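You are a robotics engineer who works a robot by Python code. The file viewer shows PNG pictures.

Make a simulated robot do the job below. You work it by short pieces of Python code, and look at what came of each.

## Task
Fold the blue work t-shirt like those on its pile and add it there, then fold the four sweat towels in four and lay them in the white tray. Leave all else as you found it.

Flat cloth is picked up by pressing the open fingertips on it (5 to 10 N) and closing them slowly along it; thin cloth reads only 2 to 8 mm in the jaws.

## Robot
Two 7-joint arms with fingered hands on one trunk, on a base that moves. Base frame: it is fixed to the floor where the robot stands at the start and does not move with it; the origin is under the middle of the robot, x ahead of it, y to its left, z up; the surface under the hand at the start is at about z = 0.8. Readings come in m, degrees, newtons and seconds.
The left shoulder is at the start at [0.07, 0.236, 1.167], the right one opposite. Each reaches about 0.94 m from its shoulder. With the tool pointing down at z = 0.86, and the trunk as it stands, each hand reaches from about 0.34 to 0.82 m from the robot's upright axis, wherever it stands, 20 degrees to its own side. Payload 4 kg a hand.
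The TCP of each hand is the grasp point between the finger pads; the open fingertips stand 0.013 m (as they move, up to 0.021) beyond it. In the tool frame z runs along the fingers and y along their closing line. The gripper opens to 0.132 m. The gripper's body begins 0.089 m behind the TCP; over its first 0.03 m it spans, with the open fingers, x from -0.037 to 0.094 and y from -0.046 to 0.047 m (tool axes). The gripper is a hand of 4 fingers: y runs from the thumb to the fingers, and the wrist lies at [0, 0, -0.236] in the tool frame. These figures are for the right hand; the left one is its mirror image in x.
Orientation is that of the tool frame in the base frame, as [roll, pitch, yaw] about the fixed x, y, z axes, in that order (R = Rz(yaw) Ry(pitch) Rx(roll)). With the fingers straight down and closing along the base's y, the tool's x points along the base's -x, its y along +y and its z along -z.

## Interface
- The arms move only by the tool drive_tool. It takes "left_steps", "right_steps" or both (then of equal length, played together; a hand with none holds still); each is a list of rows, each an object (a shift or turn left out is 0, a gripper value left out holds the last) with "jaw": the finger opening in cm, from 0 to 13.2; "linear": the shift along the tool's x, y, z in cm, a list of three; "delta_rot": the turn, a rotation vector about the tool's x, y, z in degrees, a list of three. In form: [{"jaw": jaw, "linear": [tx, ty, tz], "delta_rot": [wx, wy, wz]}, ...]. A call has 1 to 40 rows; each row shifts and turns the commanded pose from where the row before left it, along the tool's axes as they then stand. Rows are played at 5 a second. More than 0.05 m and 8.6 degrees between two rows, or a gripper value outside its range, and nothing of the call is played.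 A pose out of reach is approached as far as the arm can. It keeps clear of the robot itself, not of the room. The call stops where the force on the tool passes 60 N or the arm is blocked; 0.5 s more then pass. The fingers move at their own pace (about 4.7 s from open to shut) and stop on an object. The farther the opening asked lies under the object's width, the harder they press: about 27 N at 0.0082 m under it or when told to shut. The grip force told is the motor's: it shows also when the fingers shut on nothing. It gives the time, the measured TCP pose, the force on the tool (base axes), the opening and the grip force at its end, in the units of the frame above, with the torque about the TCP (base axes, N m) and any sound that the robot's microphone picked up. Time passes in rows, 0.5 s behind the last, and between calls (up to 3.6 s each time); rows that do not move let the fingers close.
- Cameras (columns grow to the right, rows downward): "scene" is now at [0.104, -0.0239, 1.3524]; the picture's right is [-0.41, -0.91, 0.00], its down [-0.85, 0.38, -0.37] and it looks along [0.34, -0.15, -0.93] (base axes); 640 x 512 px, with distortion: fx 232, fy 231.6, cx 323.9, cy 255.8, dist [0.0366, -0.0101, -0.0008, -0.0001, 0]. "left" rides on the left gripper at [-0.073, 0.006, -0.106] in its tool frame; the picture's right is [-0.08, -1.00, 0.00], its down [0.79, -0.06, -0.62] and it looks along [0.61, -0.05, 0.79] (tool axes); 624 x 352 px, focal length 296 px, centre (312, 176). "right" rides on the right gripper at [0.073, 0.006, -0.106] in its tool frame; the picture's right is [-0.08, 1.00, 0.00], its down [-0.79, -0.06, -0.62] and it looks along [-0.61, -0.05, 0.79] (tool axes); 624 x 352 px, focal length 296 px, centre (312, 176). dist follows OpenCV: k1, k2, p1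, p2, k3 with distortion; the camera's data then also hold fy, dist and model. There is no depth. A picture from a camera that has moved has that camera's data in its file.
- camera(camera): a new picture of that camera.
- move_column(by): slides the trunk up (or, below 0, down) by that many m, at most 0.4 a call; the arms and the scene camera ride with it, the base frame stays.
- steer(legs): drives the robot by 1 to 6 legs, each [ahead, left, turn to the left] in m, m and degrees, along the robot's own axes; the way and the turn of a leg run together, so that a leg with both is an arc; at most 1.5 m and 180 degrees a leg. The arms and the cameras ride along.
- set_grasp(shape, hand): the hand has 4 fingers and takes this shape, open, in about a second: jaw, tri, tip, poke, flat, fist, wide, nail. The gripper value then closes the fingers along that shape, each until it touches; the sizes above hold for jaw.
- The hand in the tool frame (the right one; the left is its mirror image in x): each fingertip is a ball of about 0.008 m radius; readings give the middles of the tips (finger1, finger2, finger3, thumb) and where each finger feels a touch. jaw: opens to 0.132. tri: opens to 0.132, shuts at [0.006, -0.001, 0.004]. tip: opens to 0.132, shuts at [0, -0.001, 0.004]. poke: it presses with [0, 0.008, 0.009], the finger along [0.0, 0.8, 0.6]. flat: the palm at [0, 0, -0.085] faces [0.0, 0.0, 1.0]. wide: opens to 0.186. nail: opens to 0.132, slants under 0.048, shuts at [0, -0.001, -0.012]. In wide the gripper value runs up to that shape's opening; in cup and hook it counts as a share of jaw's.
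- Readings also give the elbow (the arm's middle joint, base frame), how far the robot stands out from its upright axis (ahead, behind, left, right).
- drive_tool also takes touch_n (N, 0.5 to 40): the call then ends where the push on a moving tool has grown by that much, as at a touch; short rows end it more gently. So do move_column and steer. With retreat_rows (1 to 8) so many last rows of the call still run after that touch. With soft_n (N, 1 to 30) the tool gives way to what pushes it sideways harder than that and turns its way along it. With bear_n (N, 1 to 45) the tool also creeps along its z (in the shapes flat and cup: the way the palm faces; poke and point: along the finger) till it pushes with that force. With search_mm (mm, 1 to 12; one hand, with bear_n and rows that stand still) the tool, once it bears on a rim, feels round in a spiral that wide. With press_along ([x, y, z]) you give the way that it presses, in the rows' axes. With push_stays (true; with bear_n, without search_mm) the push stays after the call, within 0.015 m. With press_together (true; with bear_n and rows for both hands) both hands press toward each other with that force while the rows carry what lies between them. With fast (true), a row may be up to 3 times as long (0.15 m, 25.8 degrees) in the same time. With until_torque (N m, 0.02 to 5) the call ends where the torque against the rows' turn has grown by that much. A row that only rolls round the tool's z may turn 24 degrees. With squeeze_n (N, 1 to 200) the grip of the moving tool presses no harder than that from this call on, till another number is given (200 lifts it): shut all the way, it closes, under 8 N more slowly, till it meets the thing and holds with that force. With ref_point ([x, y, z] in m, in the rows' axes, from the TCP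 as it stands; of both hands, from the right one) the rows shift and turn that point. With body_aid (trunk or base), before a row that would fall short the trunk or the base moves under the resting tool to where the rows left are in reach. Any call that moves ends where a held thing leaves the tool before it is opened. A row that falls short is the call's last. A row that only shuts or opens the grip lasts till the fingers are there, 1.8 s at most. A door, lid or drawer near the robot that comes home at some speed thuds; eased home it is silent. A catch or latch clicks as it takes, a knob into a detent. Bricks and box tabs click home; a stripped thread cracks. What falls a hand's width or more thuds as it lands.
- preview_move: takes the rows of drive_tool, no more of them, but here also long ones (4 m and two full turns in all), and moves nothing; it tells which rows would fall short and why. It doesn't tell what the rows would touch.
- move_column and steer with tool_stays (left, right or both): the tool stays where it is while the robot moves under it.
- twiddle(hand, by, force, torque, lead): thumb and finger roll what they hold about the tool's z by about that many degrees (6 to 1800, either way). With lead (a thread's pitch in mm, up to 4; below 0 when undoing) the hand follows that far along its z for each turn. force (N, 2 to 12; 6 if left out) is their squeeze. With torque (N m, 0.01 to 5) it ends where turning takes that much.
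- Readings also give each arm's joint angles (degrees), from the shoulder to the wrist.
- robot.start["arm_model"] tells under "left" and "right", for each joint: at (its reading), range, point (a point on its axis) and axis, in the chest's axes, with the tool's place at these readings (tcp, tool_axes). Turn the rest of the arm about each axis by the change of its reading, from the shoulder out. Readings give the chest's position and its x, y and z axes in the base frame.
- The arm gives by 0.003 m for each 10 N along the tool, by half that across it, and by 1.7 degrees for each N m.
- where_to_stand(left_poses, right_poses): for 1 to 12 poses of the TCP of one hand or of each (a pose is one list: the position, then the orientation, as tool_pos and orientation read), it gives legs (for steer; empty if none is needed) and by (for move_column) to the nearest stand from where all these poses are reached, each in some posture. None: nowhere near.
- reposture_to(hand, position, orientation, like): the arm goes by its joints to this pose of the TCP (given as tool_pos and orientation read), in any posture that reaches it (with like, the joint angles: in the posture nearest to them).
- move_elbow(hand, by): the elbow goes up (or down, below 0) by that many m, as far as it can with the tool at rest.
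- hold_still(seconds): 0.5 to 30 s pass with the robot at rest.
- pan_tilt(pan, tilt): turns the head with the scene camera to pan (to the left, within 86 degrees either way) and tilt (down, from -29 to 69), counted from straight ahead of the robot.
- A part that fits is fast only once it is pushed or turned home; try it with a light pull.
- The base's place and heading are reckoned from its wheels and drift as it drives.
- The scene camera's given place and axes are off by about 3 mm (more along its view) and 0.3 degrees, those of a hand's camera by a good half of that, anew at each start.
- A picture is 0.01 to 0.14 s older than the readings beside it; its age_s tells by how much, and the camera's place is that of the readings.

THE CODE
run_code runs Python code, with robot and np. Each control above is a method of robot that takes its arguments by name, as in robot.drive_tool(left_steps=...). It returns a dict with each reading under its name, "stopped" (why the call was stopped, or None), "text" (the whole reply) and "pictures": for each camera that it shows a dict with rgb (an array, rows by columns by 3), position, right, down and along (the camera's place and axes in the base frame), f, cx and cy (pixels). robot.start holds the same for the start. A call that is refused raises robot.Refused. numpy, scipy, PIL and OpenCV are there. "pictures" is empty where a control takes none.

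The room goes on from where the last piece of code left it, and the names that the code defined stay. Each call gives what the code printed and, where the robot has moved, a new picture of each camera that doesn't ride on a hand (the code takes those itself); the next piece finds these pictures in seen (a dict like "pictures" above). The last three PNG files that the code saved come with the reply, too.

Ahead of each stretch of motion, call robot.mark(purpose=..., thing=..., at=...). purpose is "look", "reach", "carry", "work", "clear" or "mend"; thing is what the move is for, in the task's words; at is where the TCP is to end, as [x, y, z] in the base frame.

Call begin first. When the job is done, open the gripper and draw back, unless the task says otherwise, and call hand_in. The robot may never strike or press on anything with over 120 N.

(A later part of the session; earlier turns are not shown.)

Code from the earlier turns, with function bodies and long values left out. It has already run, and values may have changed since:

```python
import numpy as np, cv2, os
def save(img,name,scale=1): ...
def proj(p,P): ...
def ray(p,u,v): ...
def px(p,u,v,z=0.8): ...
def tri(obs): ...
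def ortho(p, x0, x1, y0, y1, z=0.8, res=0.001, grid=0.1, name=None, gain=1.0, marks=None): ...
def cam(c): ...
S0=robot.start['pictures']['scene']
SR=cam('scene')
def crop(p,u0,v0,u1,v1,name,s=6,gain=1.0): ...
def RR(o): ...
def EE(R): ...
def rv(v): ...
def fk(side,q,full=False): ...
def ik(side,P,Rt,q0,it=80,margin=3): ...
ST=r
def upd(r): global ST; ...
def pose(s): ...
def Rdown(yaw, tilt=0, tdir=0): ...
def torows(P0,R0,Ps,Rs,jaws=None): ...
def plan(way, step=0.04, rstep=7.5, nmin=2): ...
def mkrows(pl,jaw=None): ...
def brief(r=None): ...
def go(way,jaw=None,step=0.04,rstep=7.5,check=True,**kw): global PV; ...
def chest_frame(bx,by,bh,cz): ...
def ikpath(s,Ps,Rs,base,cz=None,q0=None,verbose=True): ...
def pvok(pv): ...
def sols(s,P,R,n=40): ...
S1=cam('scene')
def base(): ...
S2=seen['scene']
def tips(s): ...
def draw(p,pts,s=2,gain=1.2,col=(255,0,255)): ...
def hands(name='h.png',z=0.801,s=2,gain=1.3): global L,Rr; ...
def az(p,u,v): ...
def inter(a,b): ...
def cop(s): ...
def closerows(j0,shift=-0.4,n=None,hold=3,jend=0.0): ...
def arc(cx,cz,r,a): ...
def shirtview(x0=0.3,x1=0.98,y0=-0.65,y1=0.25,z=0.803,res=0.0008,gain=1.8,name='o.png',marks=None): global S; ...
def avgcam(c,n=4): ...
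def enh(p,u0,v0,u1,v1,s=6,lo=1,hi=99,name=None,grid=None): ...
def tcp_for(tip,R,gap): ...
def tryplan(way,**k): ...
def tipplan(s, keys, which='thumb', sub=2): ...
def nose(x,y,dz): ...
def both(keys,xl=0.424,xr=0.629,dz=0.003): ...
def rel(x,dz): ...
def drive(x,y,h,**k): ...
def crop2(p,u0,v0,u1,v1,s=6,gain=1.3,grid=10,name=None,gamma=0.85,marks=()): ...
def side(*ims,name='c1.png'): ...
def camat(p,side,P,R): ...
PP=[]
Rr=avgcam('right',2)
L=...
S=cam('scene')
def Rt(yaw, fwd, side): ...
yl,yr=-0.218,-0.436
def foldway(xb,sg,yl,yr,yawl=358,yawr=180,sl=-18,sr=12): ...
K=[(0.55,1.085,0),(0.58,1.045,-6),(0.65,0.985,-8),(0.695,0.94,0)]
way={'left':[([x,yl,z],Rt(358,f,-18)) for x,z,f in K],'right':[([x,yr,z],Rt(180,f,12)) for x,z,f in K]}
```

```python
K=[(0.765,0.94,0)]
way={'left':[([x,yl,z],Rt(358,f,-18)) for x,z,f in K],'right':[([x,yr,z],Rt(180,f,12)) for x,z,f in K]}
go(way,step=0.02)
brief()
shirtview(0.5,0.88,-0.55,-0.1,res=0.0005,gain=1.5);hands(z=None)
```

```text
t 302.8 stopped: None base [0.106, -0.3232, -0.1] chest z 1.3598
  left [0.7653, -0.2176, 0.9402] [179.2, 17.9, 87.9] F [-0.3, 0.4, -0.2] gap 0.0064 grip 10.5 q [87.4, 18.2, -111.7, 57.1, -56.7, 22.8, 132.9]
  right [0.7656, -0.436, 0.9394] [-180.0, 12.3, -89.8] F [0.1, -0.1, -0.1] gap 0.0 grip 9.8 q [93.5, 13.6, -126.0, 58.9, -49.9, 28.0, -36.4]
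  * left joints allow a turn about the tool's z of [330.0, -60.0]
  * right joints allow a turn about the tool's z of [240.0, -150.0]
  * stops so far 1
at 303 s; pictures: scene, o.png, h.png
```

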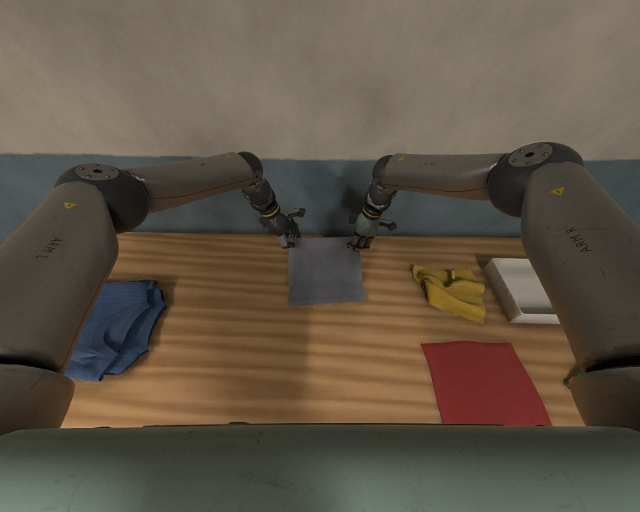

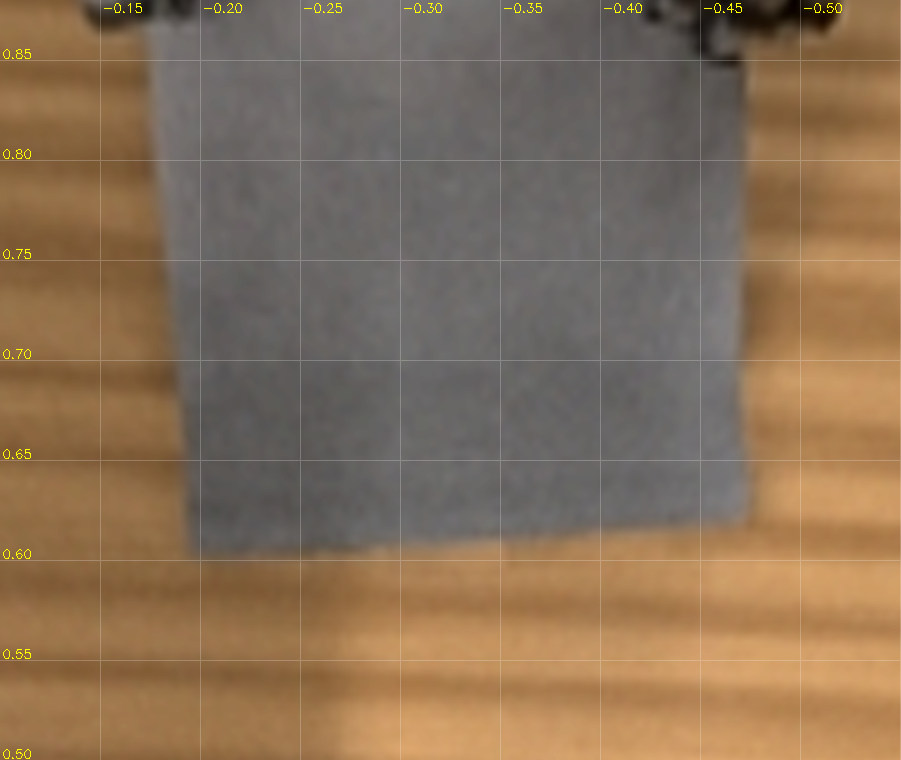

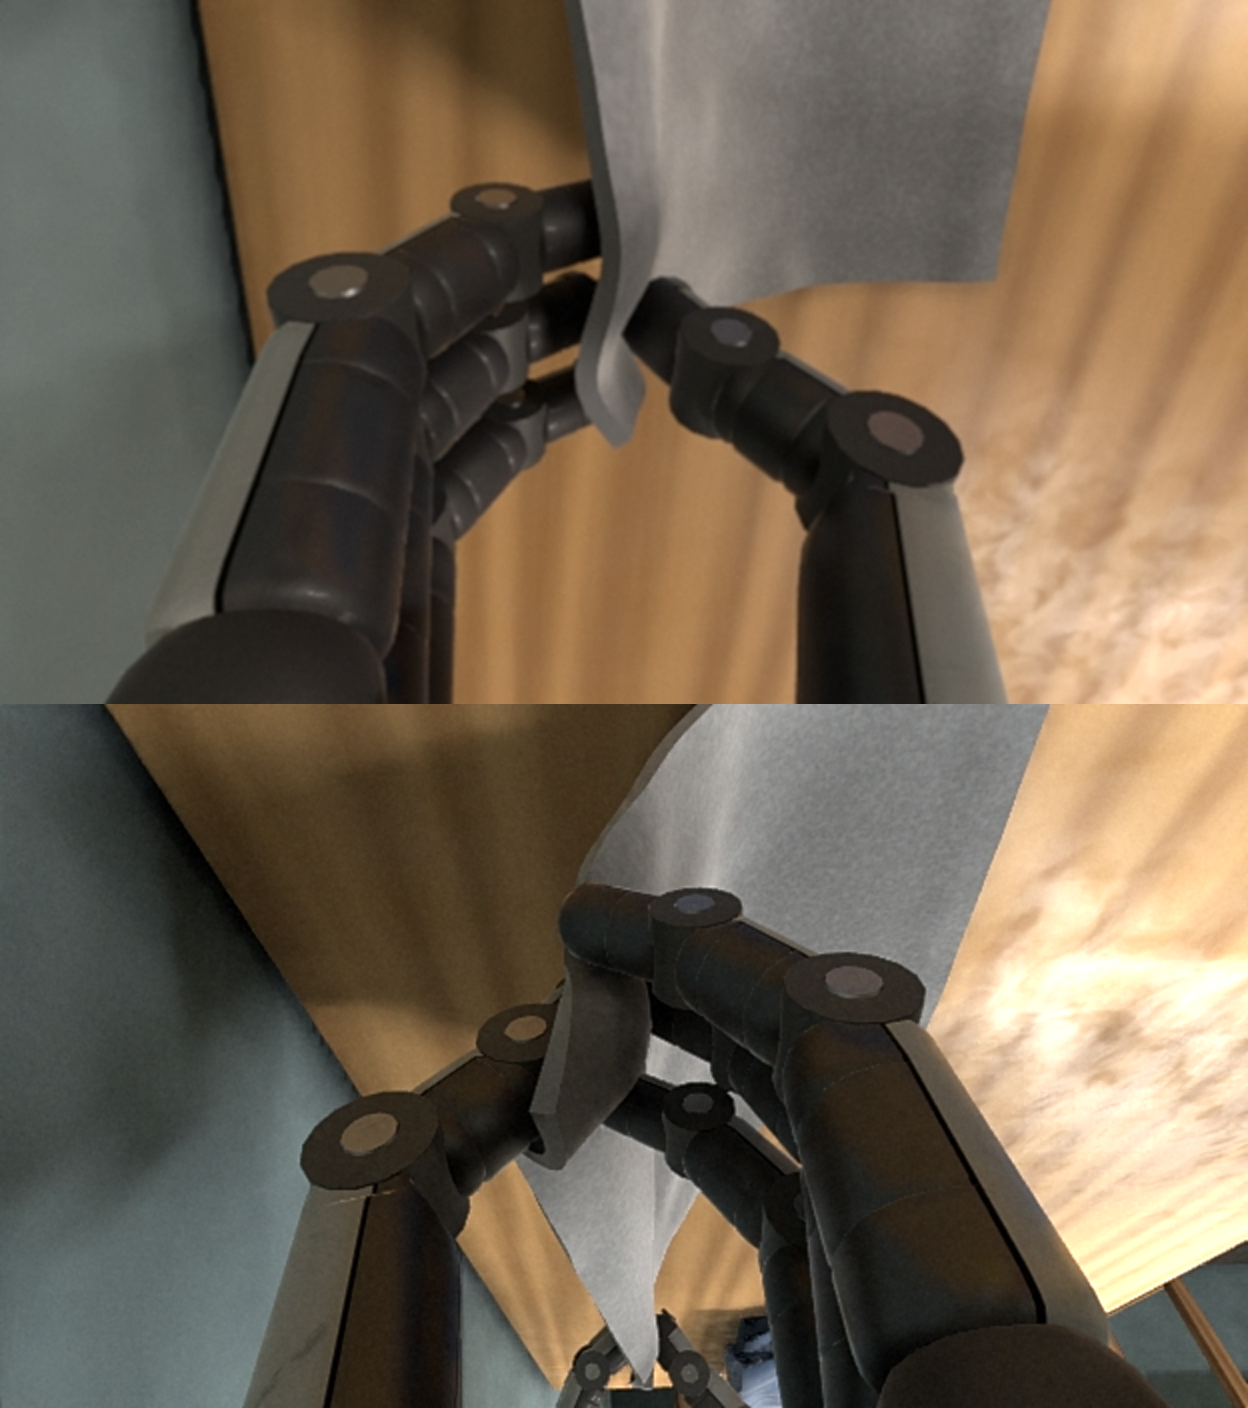

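```python
print(px(L,498,140,0.803))
K=[(0.752,0.912,12),(0.705,0.878,26),(0.660,0.852,36),(0.640,0.835,40)]
way={'left':[([x,yl,z],Rt(358,f,-14)) for x,z,f in K],'right':[([x+dx,yr-0.001,z+0.002],Rt(180,f,8)) for (x,z,f),dx in zip(K,(0.006,0.016,0.026,0.03))]}
go(way,step=0.02,rstep=5)
brief()
shirtview(0.5,0.88,-0.55,-0.1,res=0.0005,gain=1.5);hands(z=None)
```

```text
[ 0.5951794  -0.20042706  0.803     ]
t 305.5 stopped: None base [0.106, -0.3232, -0.1] chest z 1.3598
  left [0.6397, -0.219, 0.8354] [139.1, 11.9, 83.8] F [0.3, -0.5, -0.1] gap 0.0042 grip 10.6 q [70.4, 37.4, -125.6, 105.6, 0.9, -48.0, 120.7]
  right [0.6696, -0.4375, 0.8376] [-139.7, 7.0, -87.3] F [-0.2, 1.6, 0.2] gap 0.0 grip 9.4 q [75.4, 32.2, -126.7, 101.6, -12.1, -49.8, -46.2]
  * left joints allow a turn about the tool's z of [310.0, -160.0]
  * right joints allow a turn about the tool's z of [340.0, -140.0]
  * stops so far 1
at 306 s; pictures: scene, o.png, h.png
```

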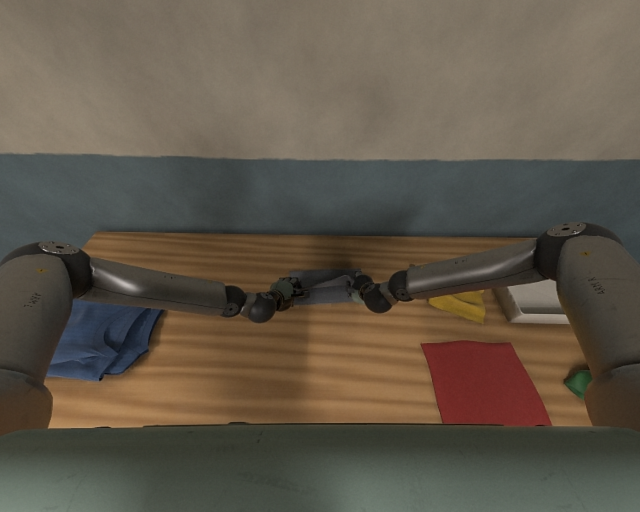

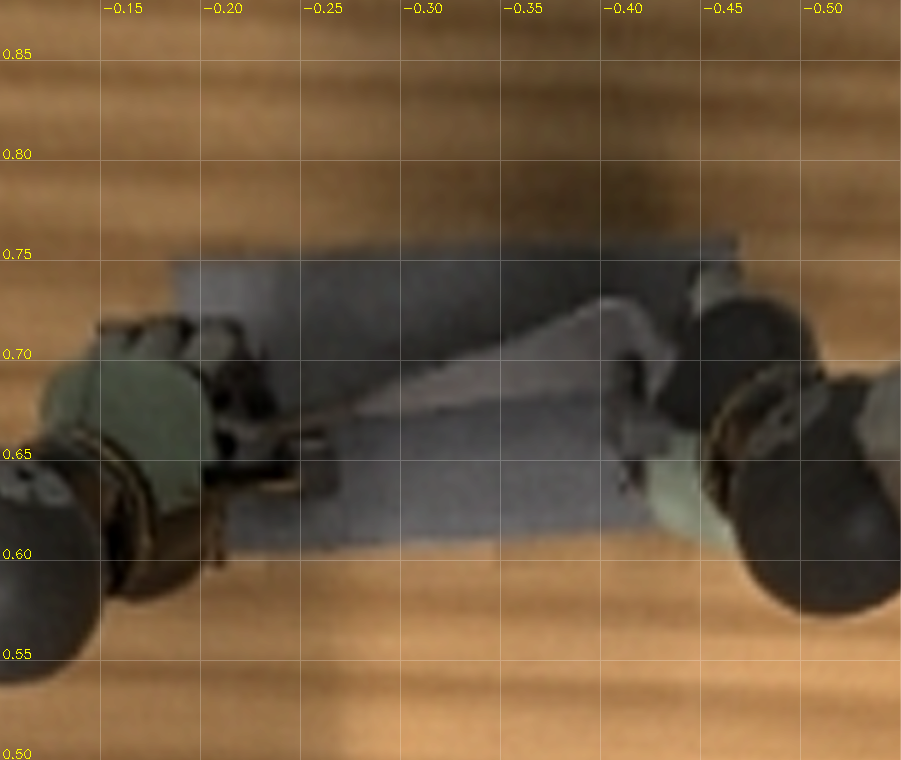

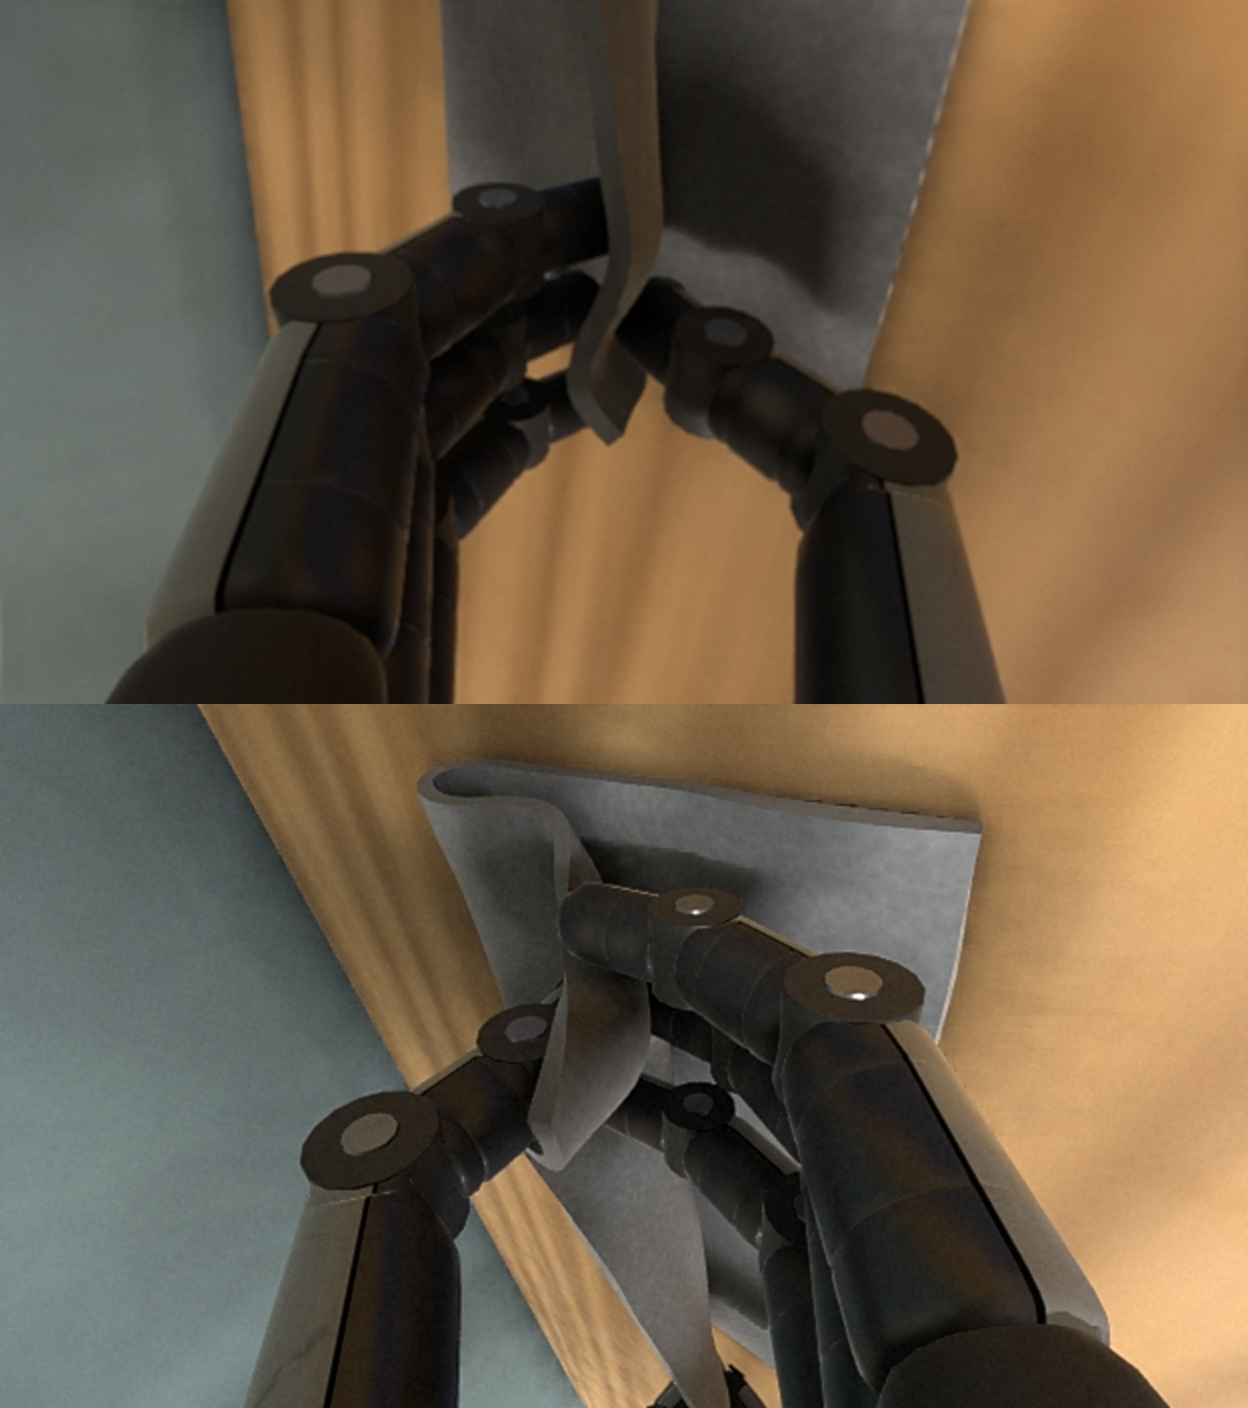

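```python
print('R corner',px(Rr,490,61,0.804),'fold',px(Rr,210,41,0.81))
print('L fold',px(L,221,40,0.812),'near edge',px(L,470,60,0.803),px(L,440,165,0.803))
print(tips('left'),tips('right'))
crop2(Rr,190,10,420,300,s=4,gain=1.8,grid=20,name='r.png');
```

```text
R corner [ 0.61903283 -0.47687683  0.804     ] fold [ 0.76622045 -0.46326094  0.81      ]
L fold [ 0.73553604 -0.25806723  0.812     ] near edge [ 0.59724921 -0.26622862  0.803     ] [ 0.5954712  -0.22441026  0.803     ]
[[ 0.64539761 -0.24249905  0.84191091]
 [ 0.65265699 -0.21957522  0.83884175]
 [ 0.64777048 -0.1970036   0.83128108]
 [ 0.6351649  -0.21996208  0.82950702]] [[ 0.67601452 -0.46045606  0.83480659]
 [ 0.6659532  -0.43606353  0.8261559 ]
 [ 0.67331527 -0.41405972  0.84034048]
 [ 0.67893578 -0.43704425  0.8391151 ]]
at 306 s; pictures: r.png
```

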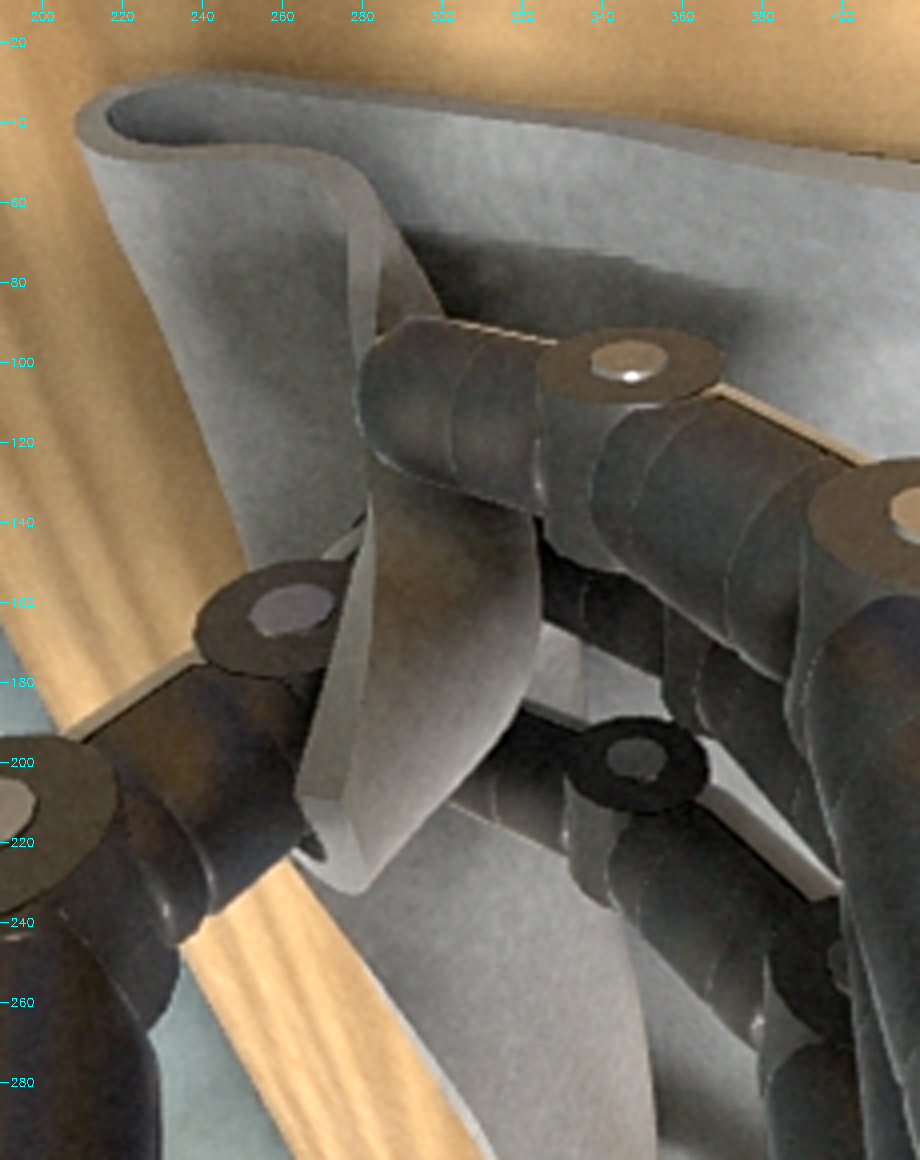

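```python
go({'left':[([0.637,-0.220,0.833],Rt(358,44,-12))],'right':[([0.652,-0.437,0.836],Rt(180,48,6))]},step=0.008,rstep=3)
Ra=cam('right')
tl=tips('left')[3];tr=tips('right')[1]
Rl=pose('left')[1];Rq=pose('right')[1]
rl=tipplan('left',[(tl,1.6,Rl),(tl+[-0.004,0,0.001],3.2,Rl),(tl+[-0.035,0.004,0.003],3.6,Rl),(tl+[-0.07,0.02,0.03],3.6,Rt(358,36,-12))],'thumb',sub=3)
rr=tipplan('right',[(tr,1.6,Rq),(tr+[-0.004,0,0.002],3.2,Rq),(tr+[-0.04,-0.002,0.005],3.6,Rq),(tr+[-0.08,-0.01,0.035],3.6,Rt(180,38,6))],'fingers',sub=3)
robot.mark(purpose='clear',thing='grey sweat towel',at=[0.58,-0.447,0.88])
print(pvok(robot.preview_move(left_steps=rl,right_steps=rr)))
upd(robot.drive_tool(left_steps=rl,right_steps=rr))
brief()
shirtview(0.5,0.88,-0.55,-0.1,res=0.0005,gain=1.5);hands(z=None)
```

```text
True
t 309.8 stopped: None base [0.106, -0.3232, -0.1] chest z 1.3599
  left [0.583, -0.1995, 0.8763] [143.2, 10.0, 84.7] F [0.0, 0.4, -0.4] gap 0.0356 grip 0.1 q [66.6, 47.8, -114.6, 119.9, -13.0, -54.7, 120.7]
  right [0.5873, -0.4472, 0.8795] [-141.6, 5.4, -87.9] F [-0.3, 0.5, 0.1] gap 0.0368 grip 0.1 q [59.8, 46.1, -105.6, 119.5, -19.8, -63.5, -58.7]
  * left joints allow a turn about the tool's z of [320.0, -170.0]
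  * right joints allow a turn about the tool's z of [310.0, -160.0]
  * stops so far 1
at 310 s; pictures: scene, o.png, h.png
```

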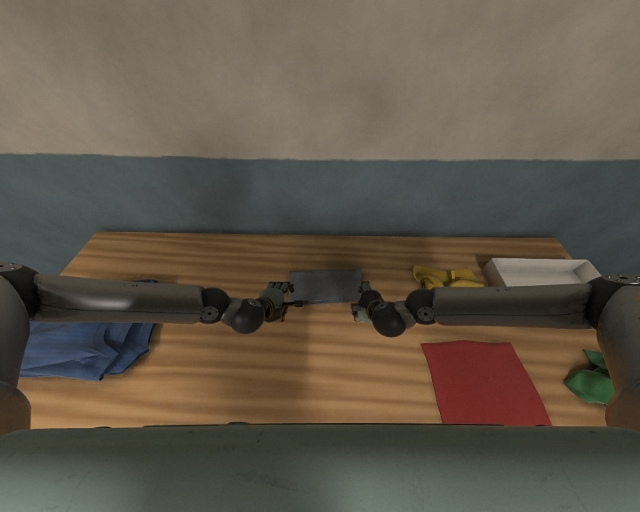

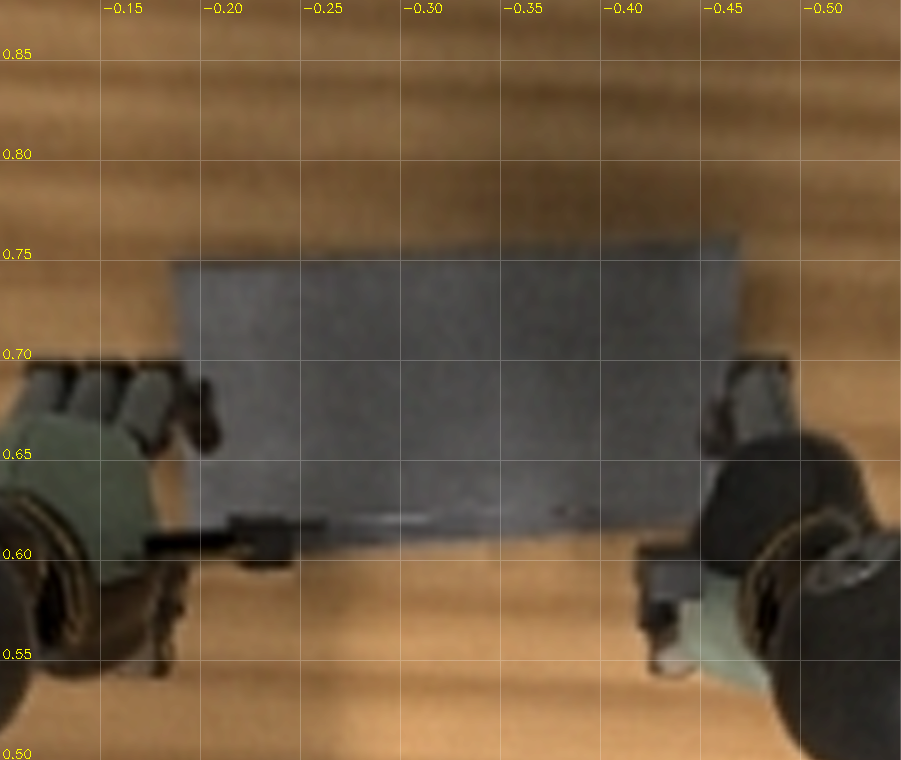

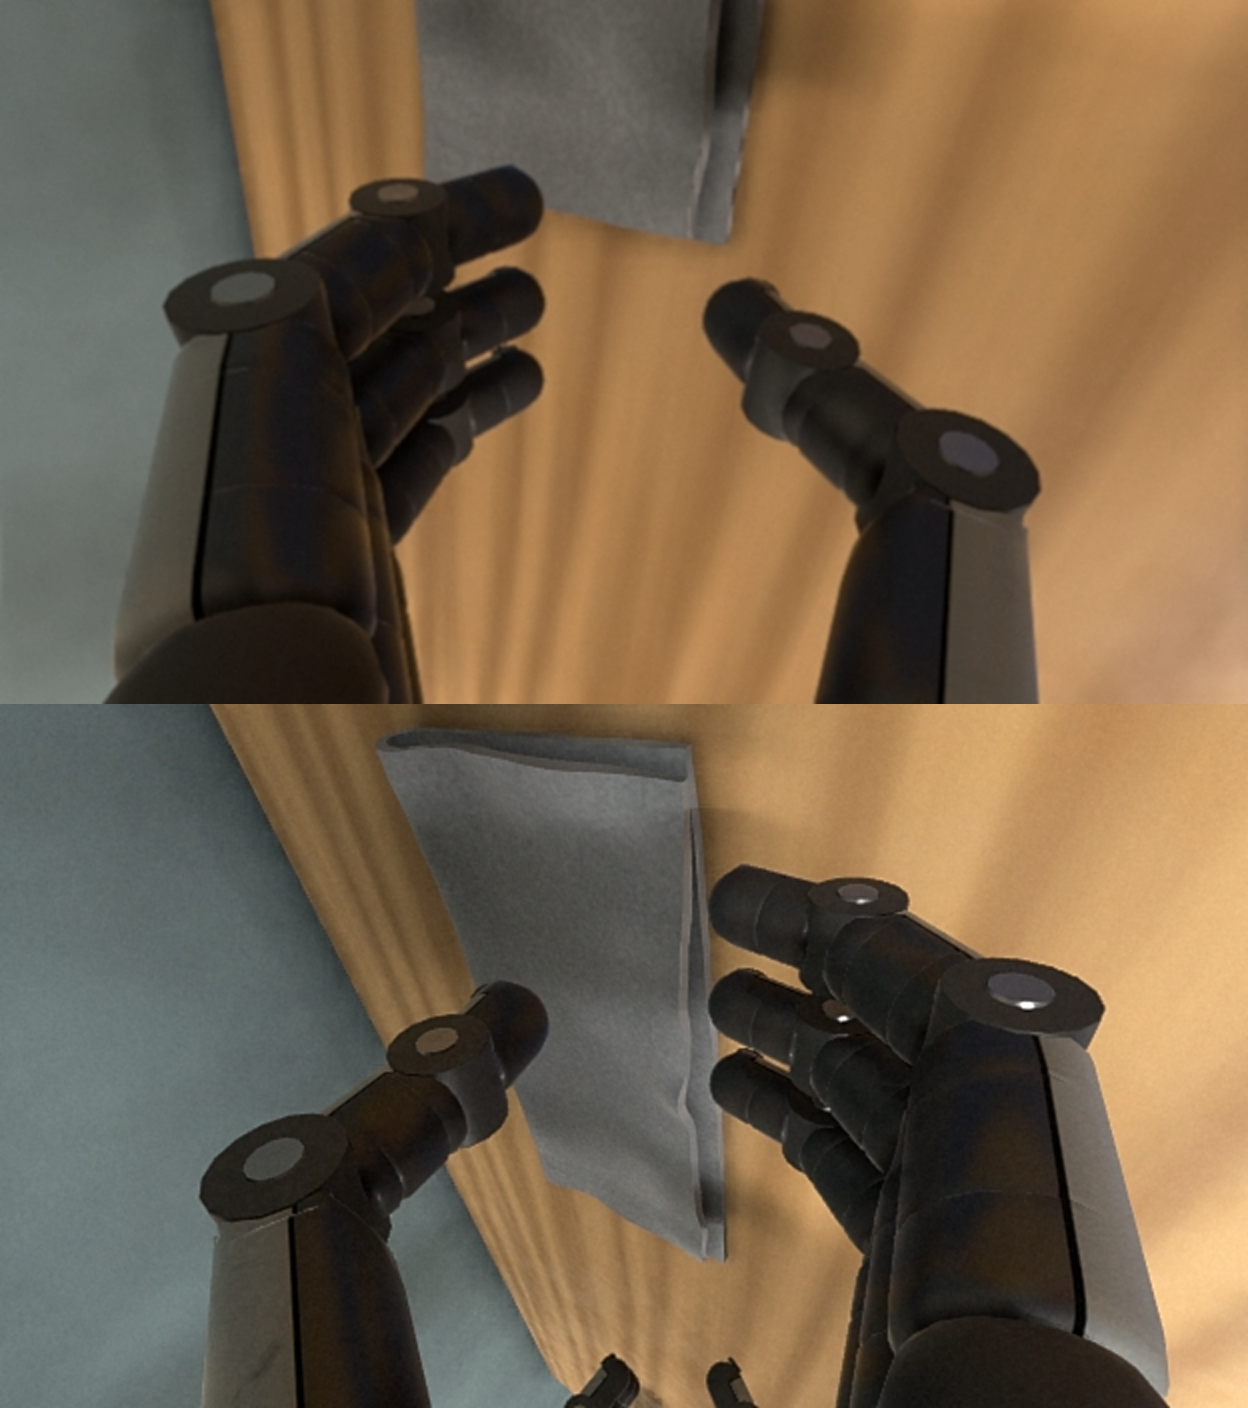

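```python
St=PP[0][0]
print(St['position'])
crop2(St,475,245,640,335,s=7,gain=1.2,grid=10,name='c.png')
for nm,p_ in (('S0',S0),('S1',S1),('S2',S2),('SR',SR)):
    print(nm,p_['position'],proj(p_,[0.65,-1.1,0.85]))
print(px(Rr,345,21,0.803),px(Rr,189,22,0.81),px(L,364,121,0.803))
```

```text
[ 0.2302 -0.3226  1.5599]
S0 [ 0.104  -0.0239  1.3524] [549.20168288  53.56381768]
S1 [ 0.0265 -0.2795  1.4709] [547.30569658 225.50529078]
S2 [ 0.0262 -0.2793  1.4717] [547.10687878 225.66289805]
SR [ 0.0989 -0.0677  1.3806] [350.99451475 168.18114929]
[ 0.61872975 -0.47763512  0.803     ] [ 0.76658621 -0.46516766  0.81      ] [ 0.593674   -0.20039295  0.803     ]
at 310 s; pictures: c.png
```

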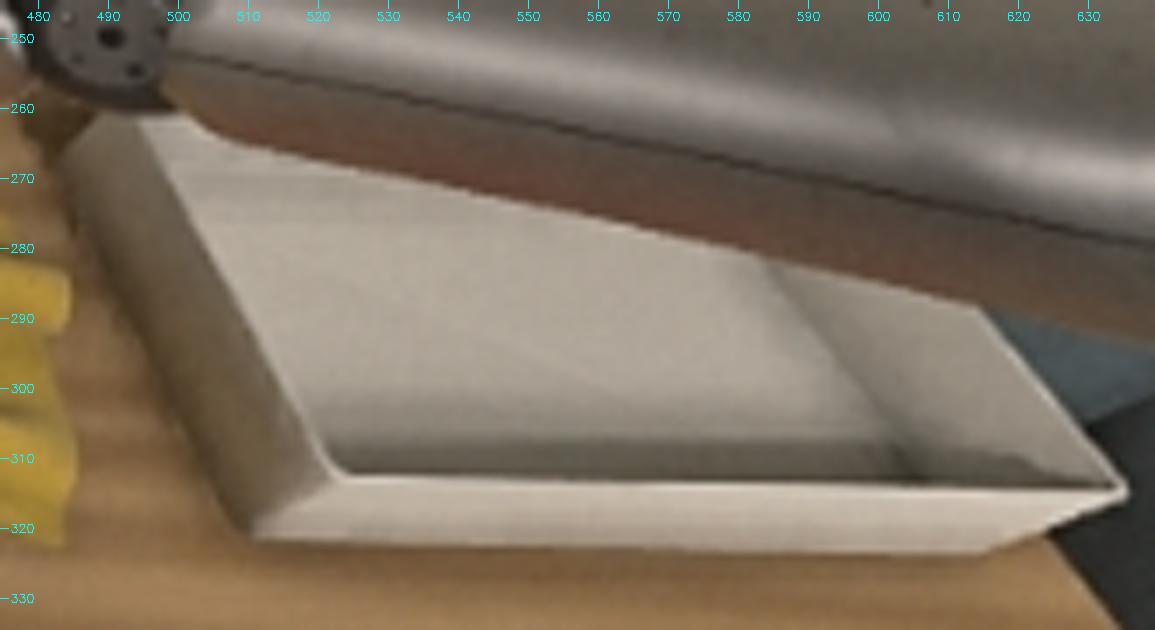

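```python
print('bottom',px(St,510,321.5,0.8),px(St,615,323.5,0.8),px(St,483,267,0.8))
for z in (0.85,0.86,0.87,0.88,0.89): print(z,px(St,522.5,313,z),px(St,636,315,z),px(S,492,258,z),px(S,588,259,z))
crop2(S,475,245,640,335,s=7,gain=1.2,grid=10,name='c.png');
crop2(SR,290,120,420,220,s=7,gain=1.2,grid=10,name='c2.png');
```

```text
bottom [ 0.54153244 -0.94573289  0.8       ] [ 0.53570205 -1.28205667  0.8       ] [ 0.76472052 -0.95180512  0.8       ]
0.85 [ 0.54950124 -0.95772659  0.85      ] [ 0.54316376 -1.30529402  0.85      ] [ 0.77451015 -0.9649163   0.85      ] [ 0.76830945 -1.31447297  0.85      ]
0.86 [ 0.5450034  -0.94877989  0.86      ] [ 0.5387552  -1.29145131  0.86      ] [ 0.76688363 -0.95591033  0.86      ] [ 0.76076976 -1.30057193  0.86      ]
0.87 [ 0.54050557 -0.93983318  0.87      ] [ 0.53434664 -1.2776086   0.87      ] [ 0.7592571  -0.94690436  0.87      ] [ 0.75323007 -1.2866709   0.87      ]
0.88 [ 0.53600774 -0.93088648  0.88      ] [ 0.52993808 -1.26376589  0.88      ] [ 0.75163058 -0.93789839  0.88      ] [ 0.74569038 -1.27276986  0.88      ]
0.89 [ 0.5315099  -0.92193977  0.89      ] [ 0.52552952 -1.24992318  0.89      ] [ 0.74400405 -0.92889242  0.89      ] [ 0.73815068 -1.25886882  0.89      ]
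at 310 s; pictures: c.png, c2.png
```

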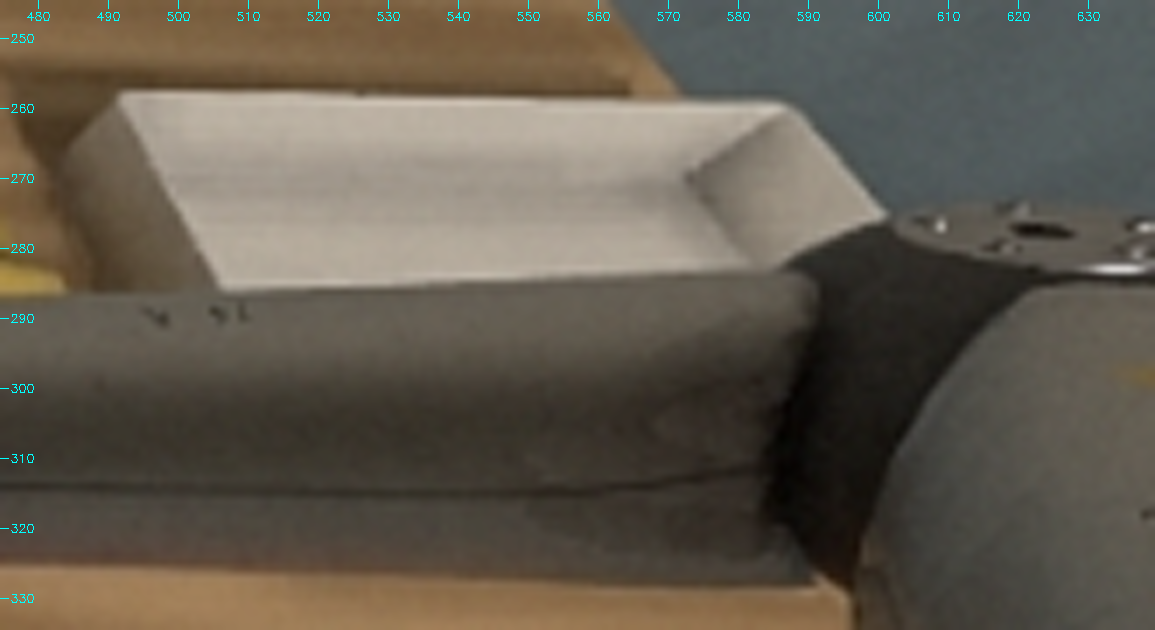

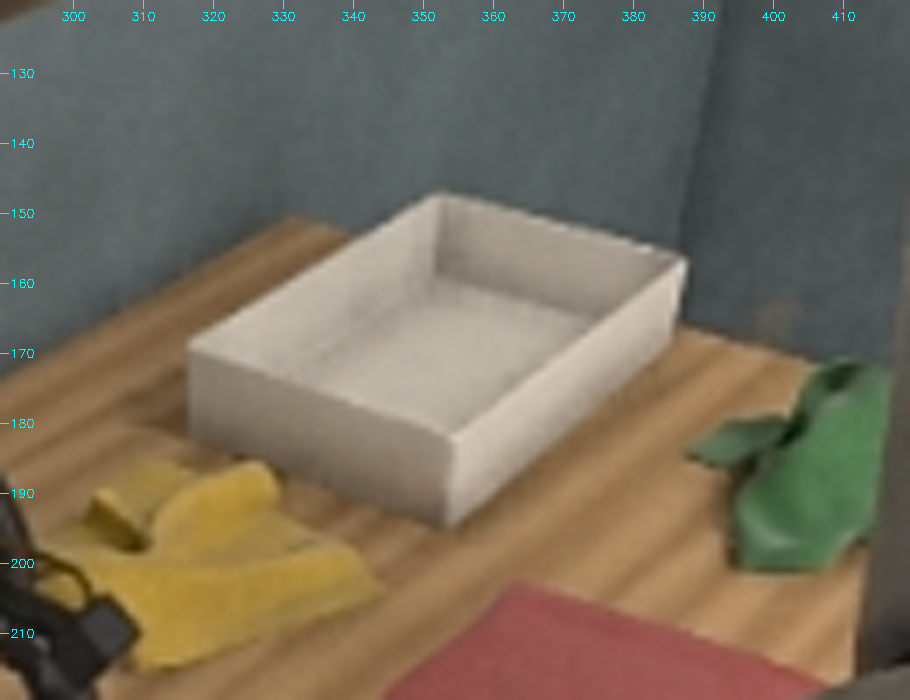

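```python
robot.mark(purpose='reach',thing='grey sweat towel (middle)',at=[0.684,-0.333,0.827])
way={'right':[([0.64,-0.39,0.905],Rdown(135,16,0)),([0.684,-0.333,0.865],Rdown(93))],'left':[([0.545,-0.14,0.94],Rdown(315,18,-10)),([0.52,-0.08,1.0],Rdown(268))]}
go(way,jaw={'right':4.6,'left':4.0},rstep=8)
brief()
Rr=cam('right');shirtview(0.5,0.88,-0.55,-0.1,res=0.0005,gain=1.5)
t=tips('right');t[:,2]=0.807
save(draw(Rr,t,2,1.4),'r.png')
ortho(Rr,0.55,0.85,-0.53,-0.13,z=0.806,res=0.0005,grid=0.05,name='o2.png',gain=1.4,marks=t);
```

```text
t 313.1 stopped: None base [0.106, -0.3232, -0.1] chest z 1.3601
  left [0.52, -0.0791, 0.9997] [179.8, 0.1, -2.1] F [-0.2, 0.4, 0.1] gap 0.0392 grip 0.1 q [101.6, 51.8, -114.1, 124.9, -73.5, -2.5, 69.2]
  right [0.6835, -0.3328, 0.8641] [180.0, -0.3, -176.9] F [0.2, -0.4, 0.2] gap 0.0472 grip 0.1 q [73.9, 1.5, -97.3, 52.4, -74.2, -8.0, 47.6]
  * left joints allow a turn about the tool's z of [240.0, -100.0]
  * right joints allow a turn about the tool's z of [130.0, -250.0]
  * stops so far 1
at 313 s; pictures: scene, o.png, r.png, o2.png
```

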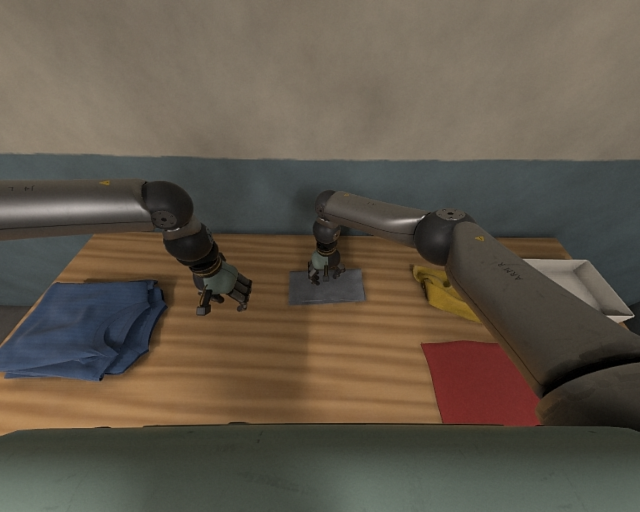

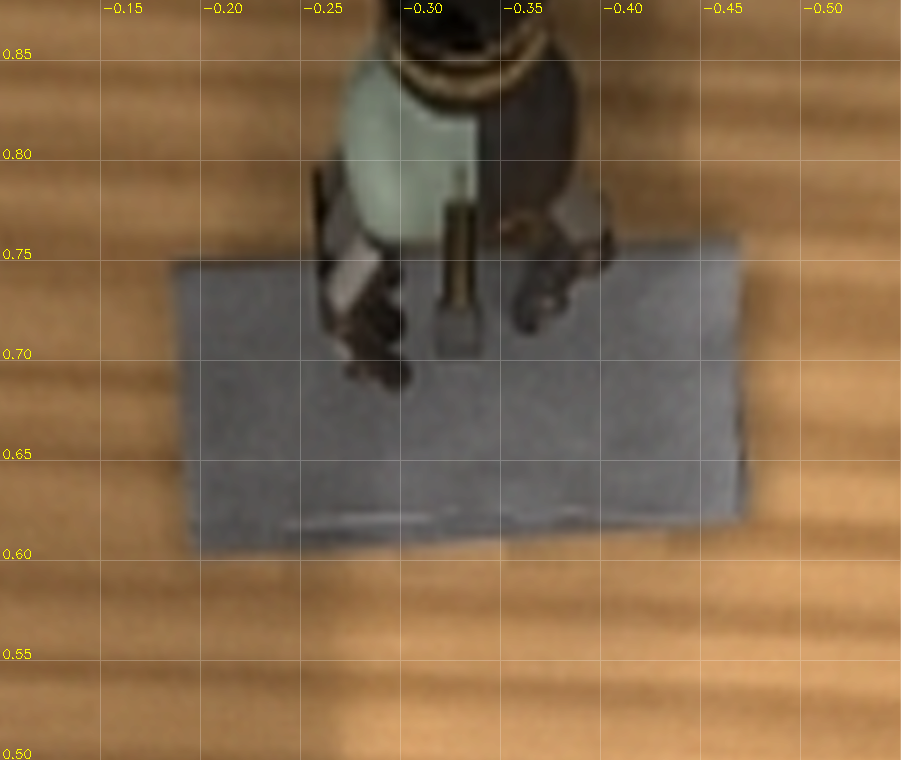

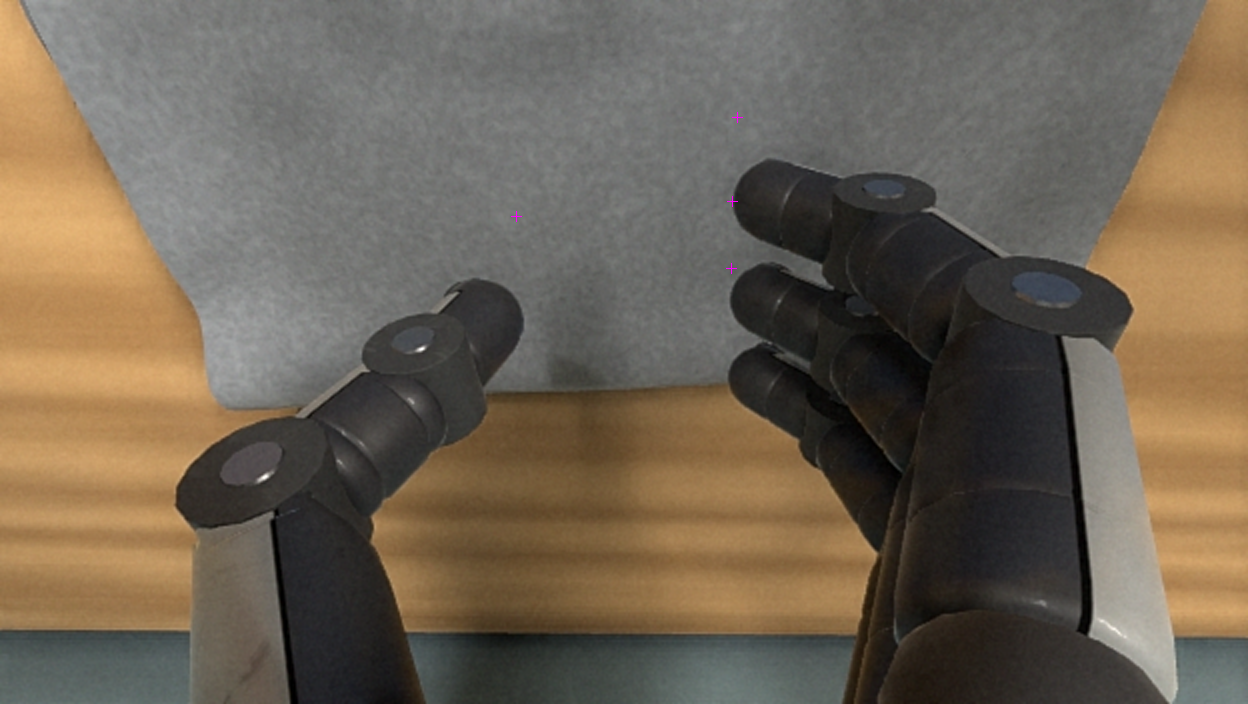

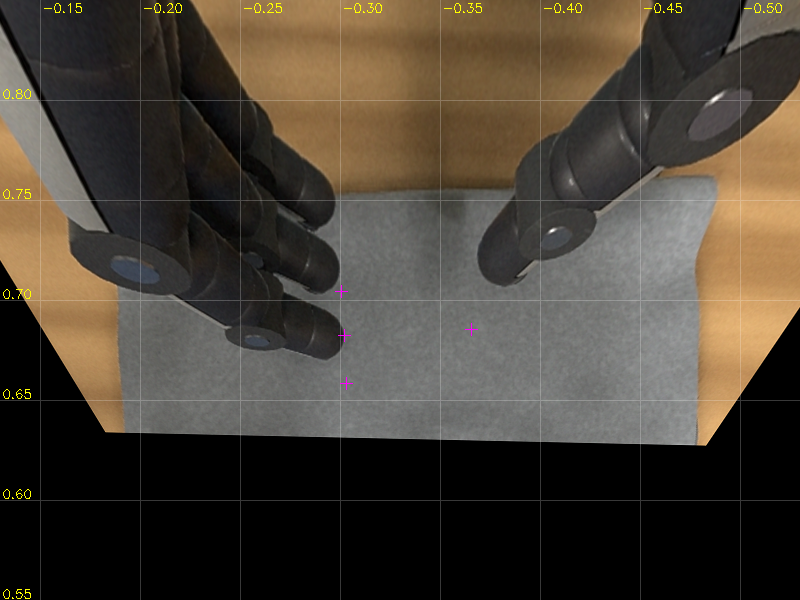

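```python
go({'right':[([0.684,-0.333,0.827],None)]},step=0.015)
robot.mark(purpose='work',thing='grey sweat towel (second fold)',at=[0.684,-0.333,0.82])
upd(robot.drive_tool(right_steps=[{}]*5+closerows(4.6,0),bear_n=7,squeeze_n=11))
brief();print(ST['right_fingertips'])
Rr=cam('right');shirtview(0.5,0.88,-0.55,-0.1,res=0.0005,gain=1.5)
save(draw(Rr,[],2,1.4),'r.png')
```

```text
t 318.6 stopped: None base [0.106, -0.3232, -0.1] chest z 1.3602
  left [0.5197, -0.079, 0.9997] [179.8, 0.0, -2.0] F [-0.2, 0.5, 0.0] gap 0.0392 grip 0.0 q [101.6, 51.7, -114.1, 124.8, -73.4, -2.5, 69.3]
  right [0.6849, -0.3313, 0.8193] [179.8, -0.2, -176.7] F [-0.4, 1.0, 7.8] gap 0.012 grip 11.5 q [70.0, -2.1, -99.8, 43.3, -69.2, -7.1, 42.4]
  * left_mean force [-0.2, 0.39, 0.04]
  * right_mean force [-0.08, 0.71, 5.81]
  * right joints allow a turn about the tool's z of [230.0, -250.0]
  * stops so far 1
[[0.0227, 0.0109, 0.0044], [0.0, 0.0133, 0.0053], [-0.0235, 0.0111, 0.0034], [0.0004, -0.0109, 0.0021]]
at 319 s; pictures: scene, o.png, r.png
```

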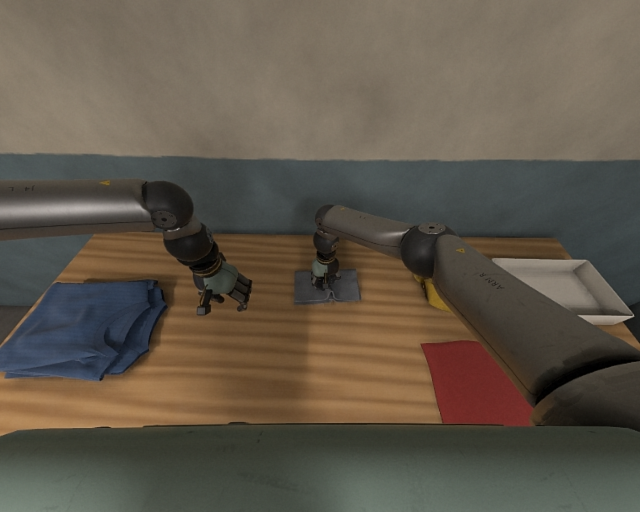

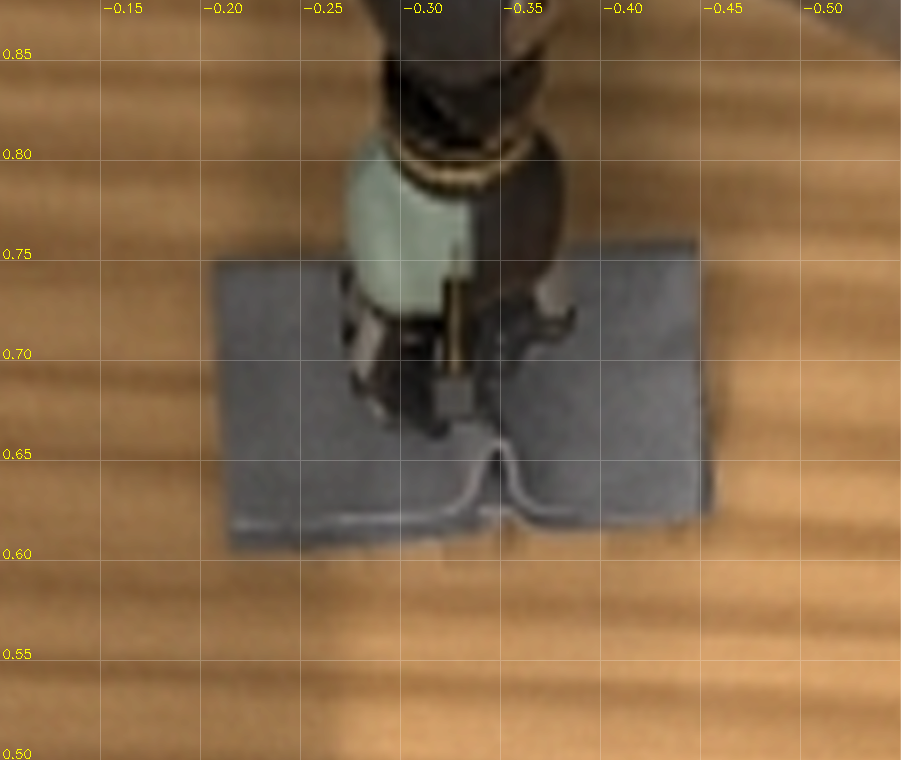

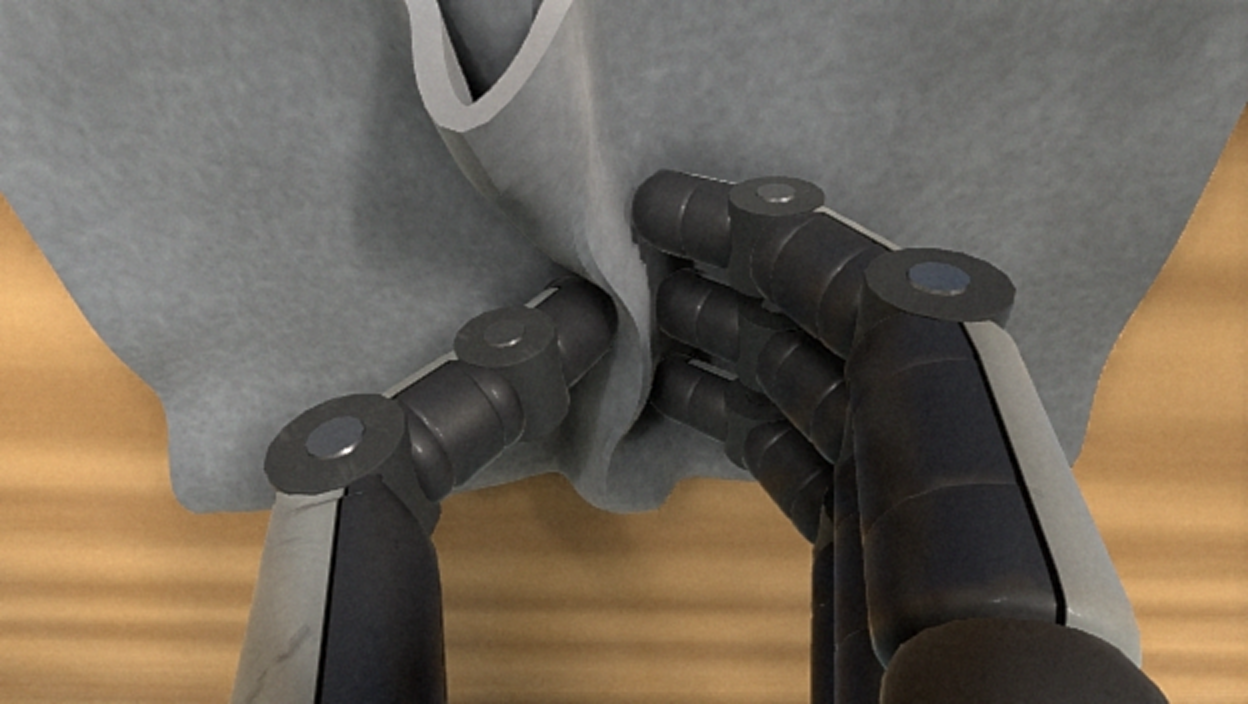

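```python
robot.mark(purpose='carry',thing='grey sweat towel',at=[0.66,-0.36,1.0])
go({'right':[([0.685,-0.332,0.88],None),([0.675,-0.34,0.95],None),([0.66,-0.36,1.0],None)]},step=0.02)
brief();print(ST['right_fingertips'])
S=cam('scene');hands(z=None)
crop2(S,290,210,390,320,s=8,gain=1.5,name='c.png',gamma=1.1,grid=20);
```

```text
t 321.7 stopped: None base [0.106, -0.3232, -0.1] chest z 1.3597
  left [0.5201, -0.0793, 0.9997] [179.8, 0.0, -2.1] F [-0.1, 0.5, -0.1] gap 0.0392 grip 0.0 q [101.6, 51.8, -114.0, 124.9, -73.6, -2.5, 69.3]
  right [0.6595, -0.3611, 0.9977] [179.7, -0.2, -176.7] F [-0.4, 0.3, -0.5] gap 0.011 grip 10.9 q [97.8, 11.0, -111.4, 82.5, -71.0, 10.4, 68.3]
  * right joints allow a turn about the tool's z of [110.0, -260.0]
  * stops so far 1
[[0.0231, 0.0086, 0.004], [0.0, 0.0133, 0.0053], [-0.0232, 0.0091, 0.0025], [0.0, -0.0096, 0.0007]]
at 322 s; pictures: scene, h.png, c.png
```

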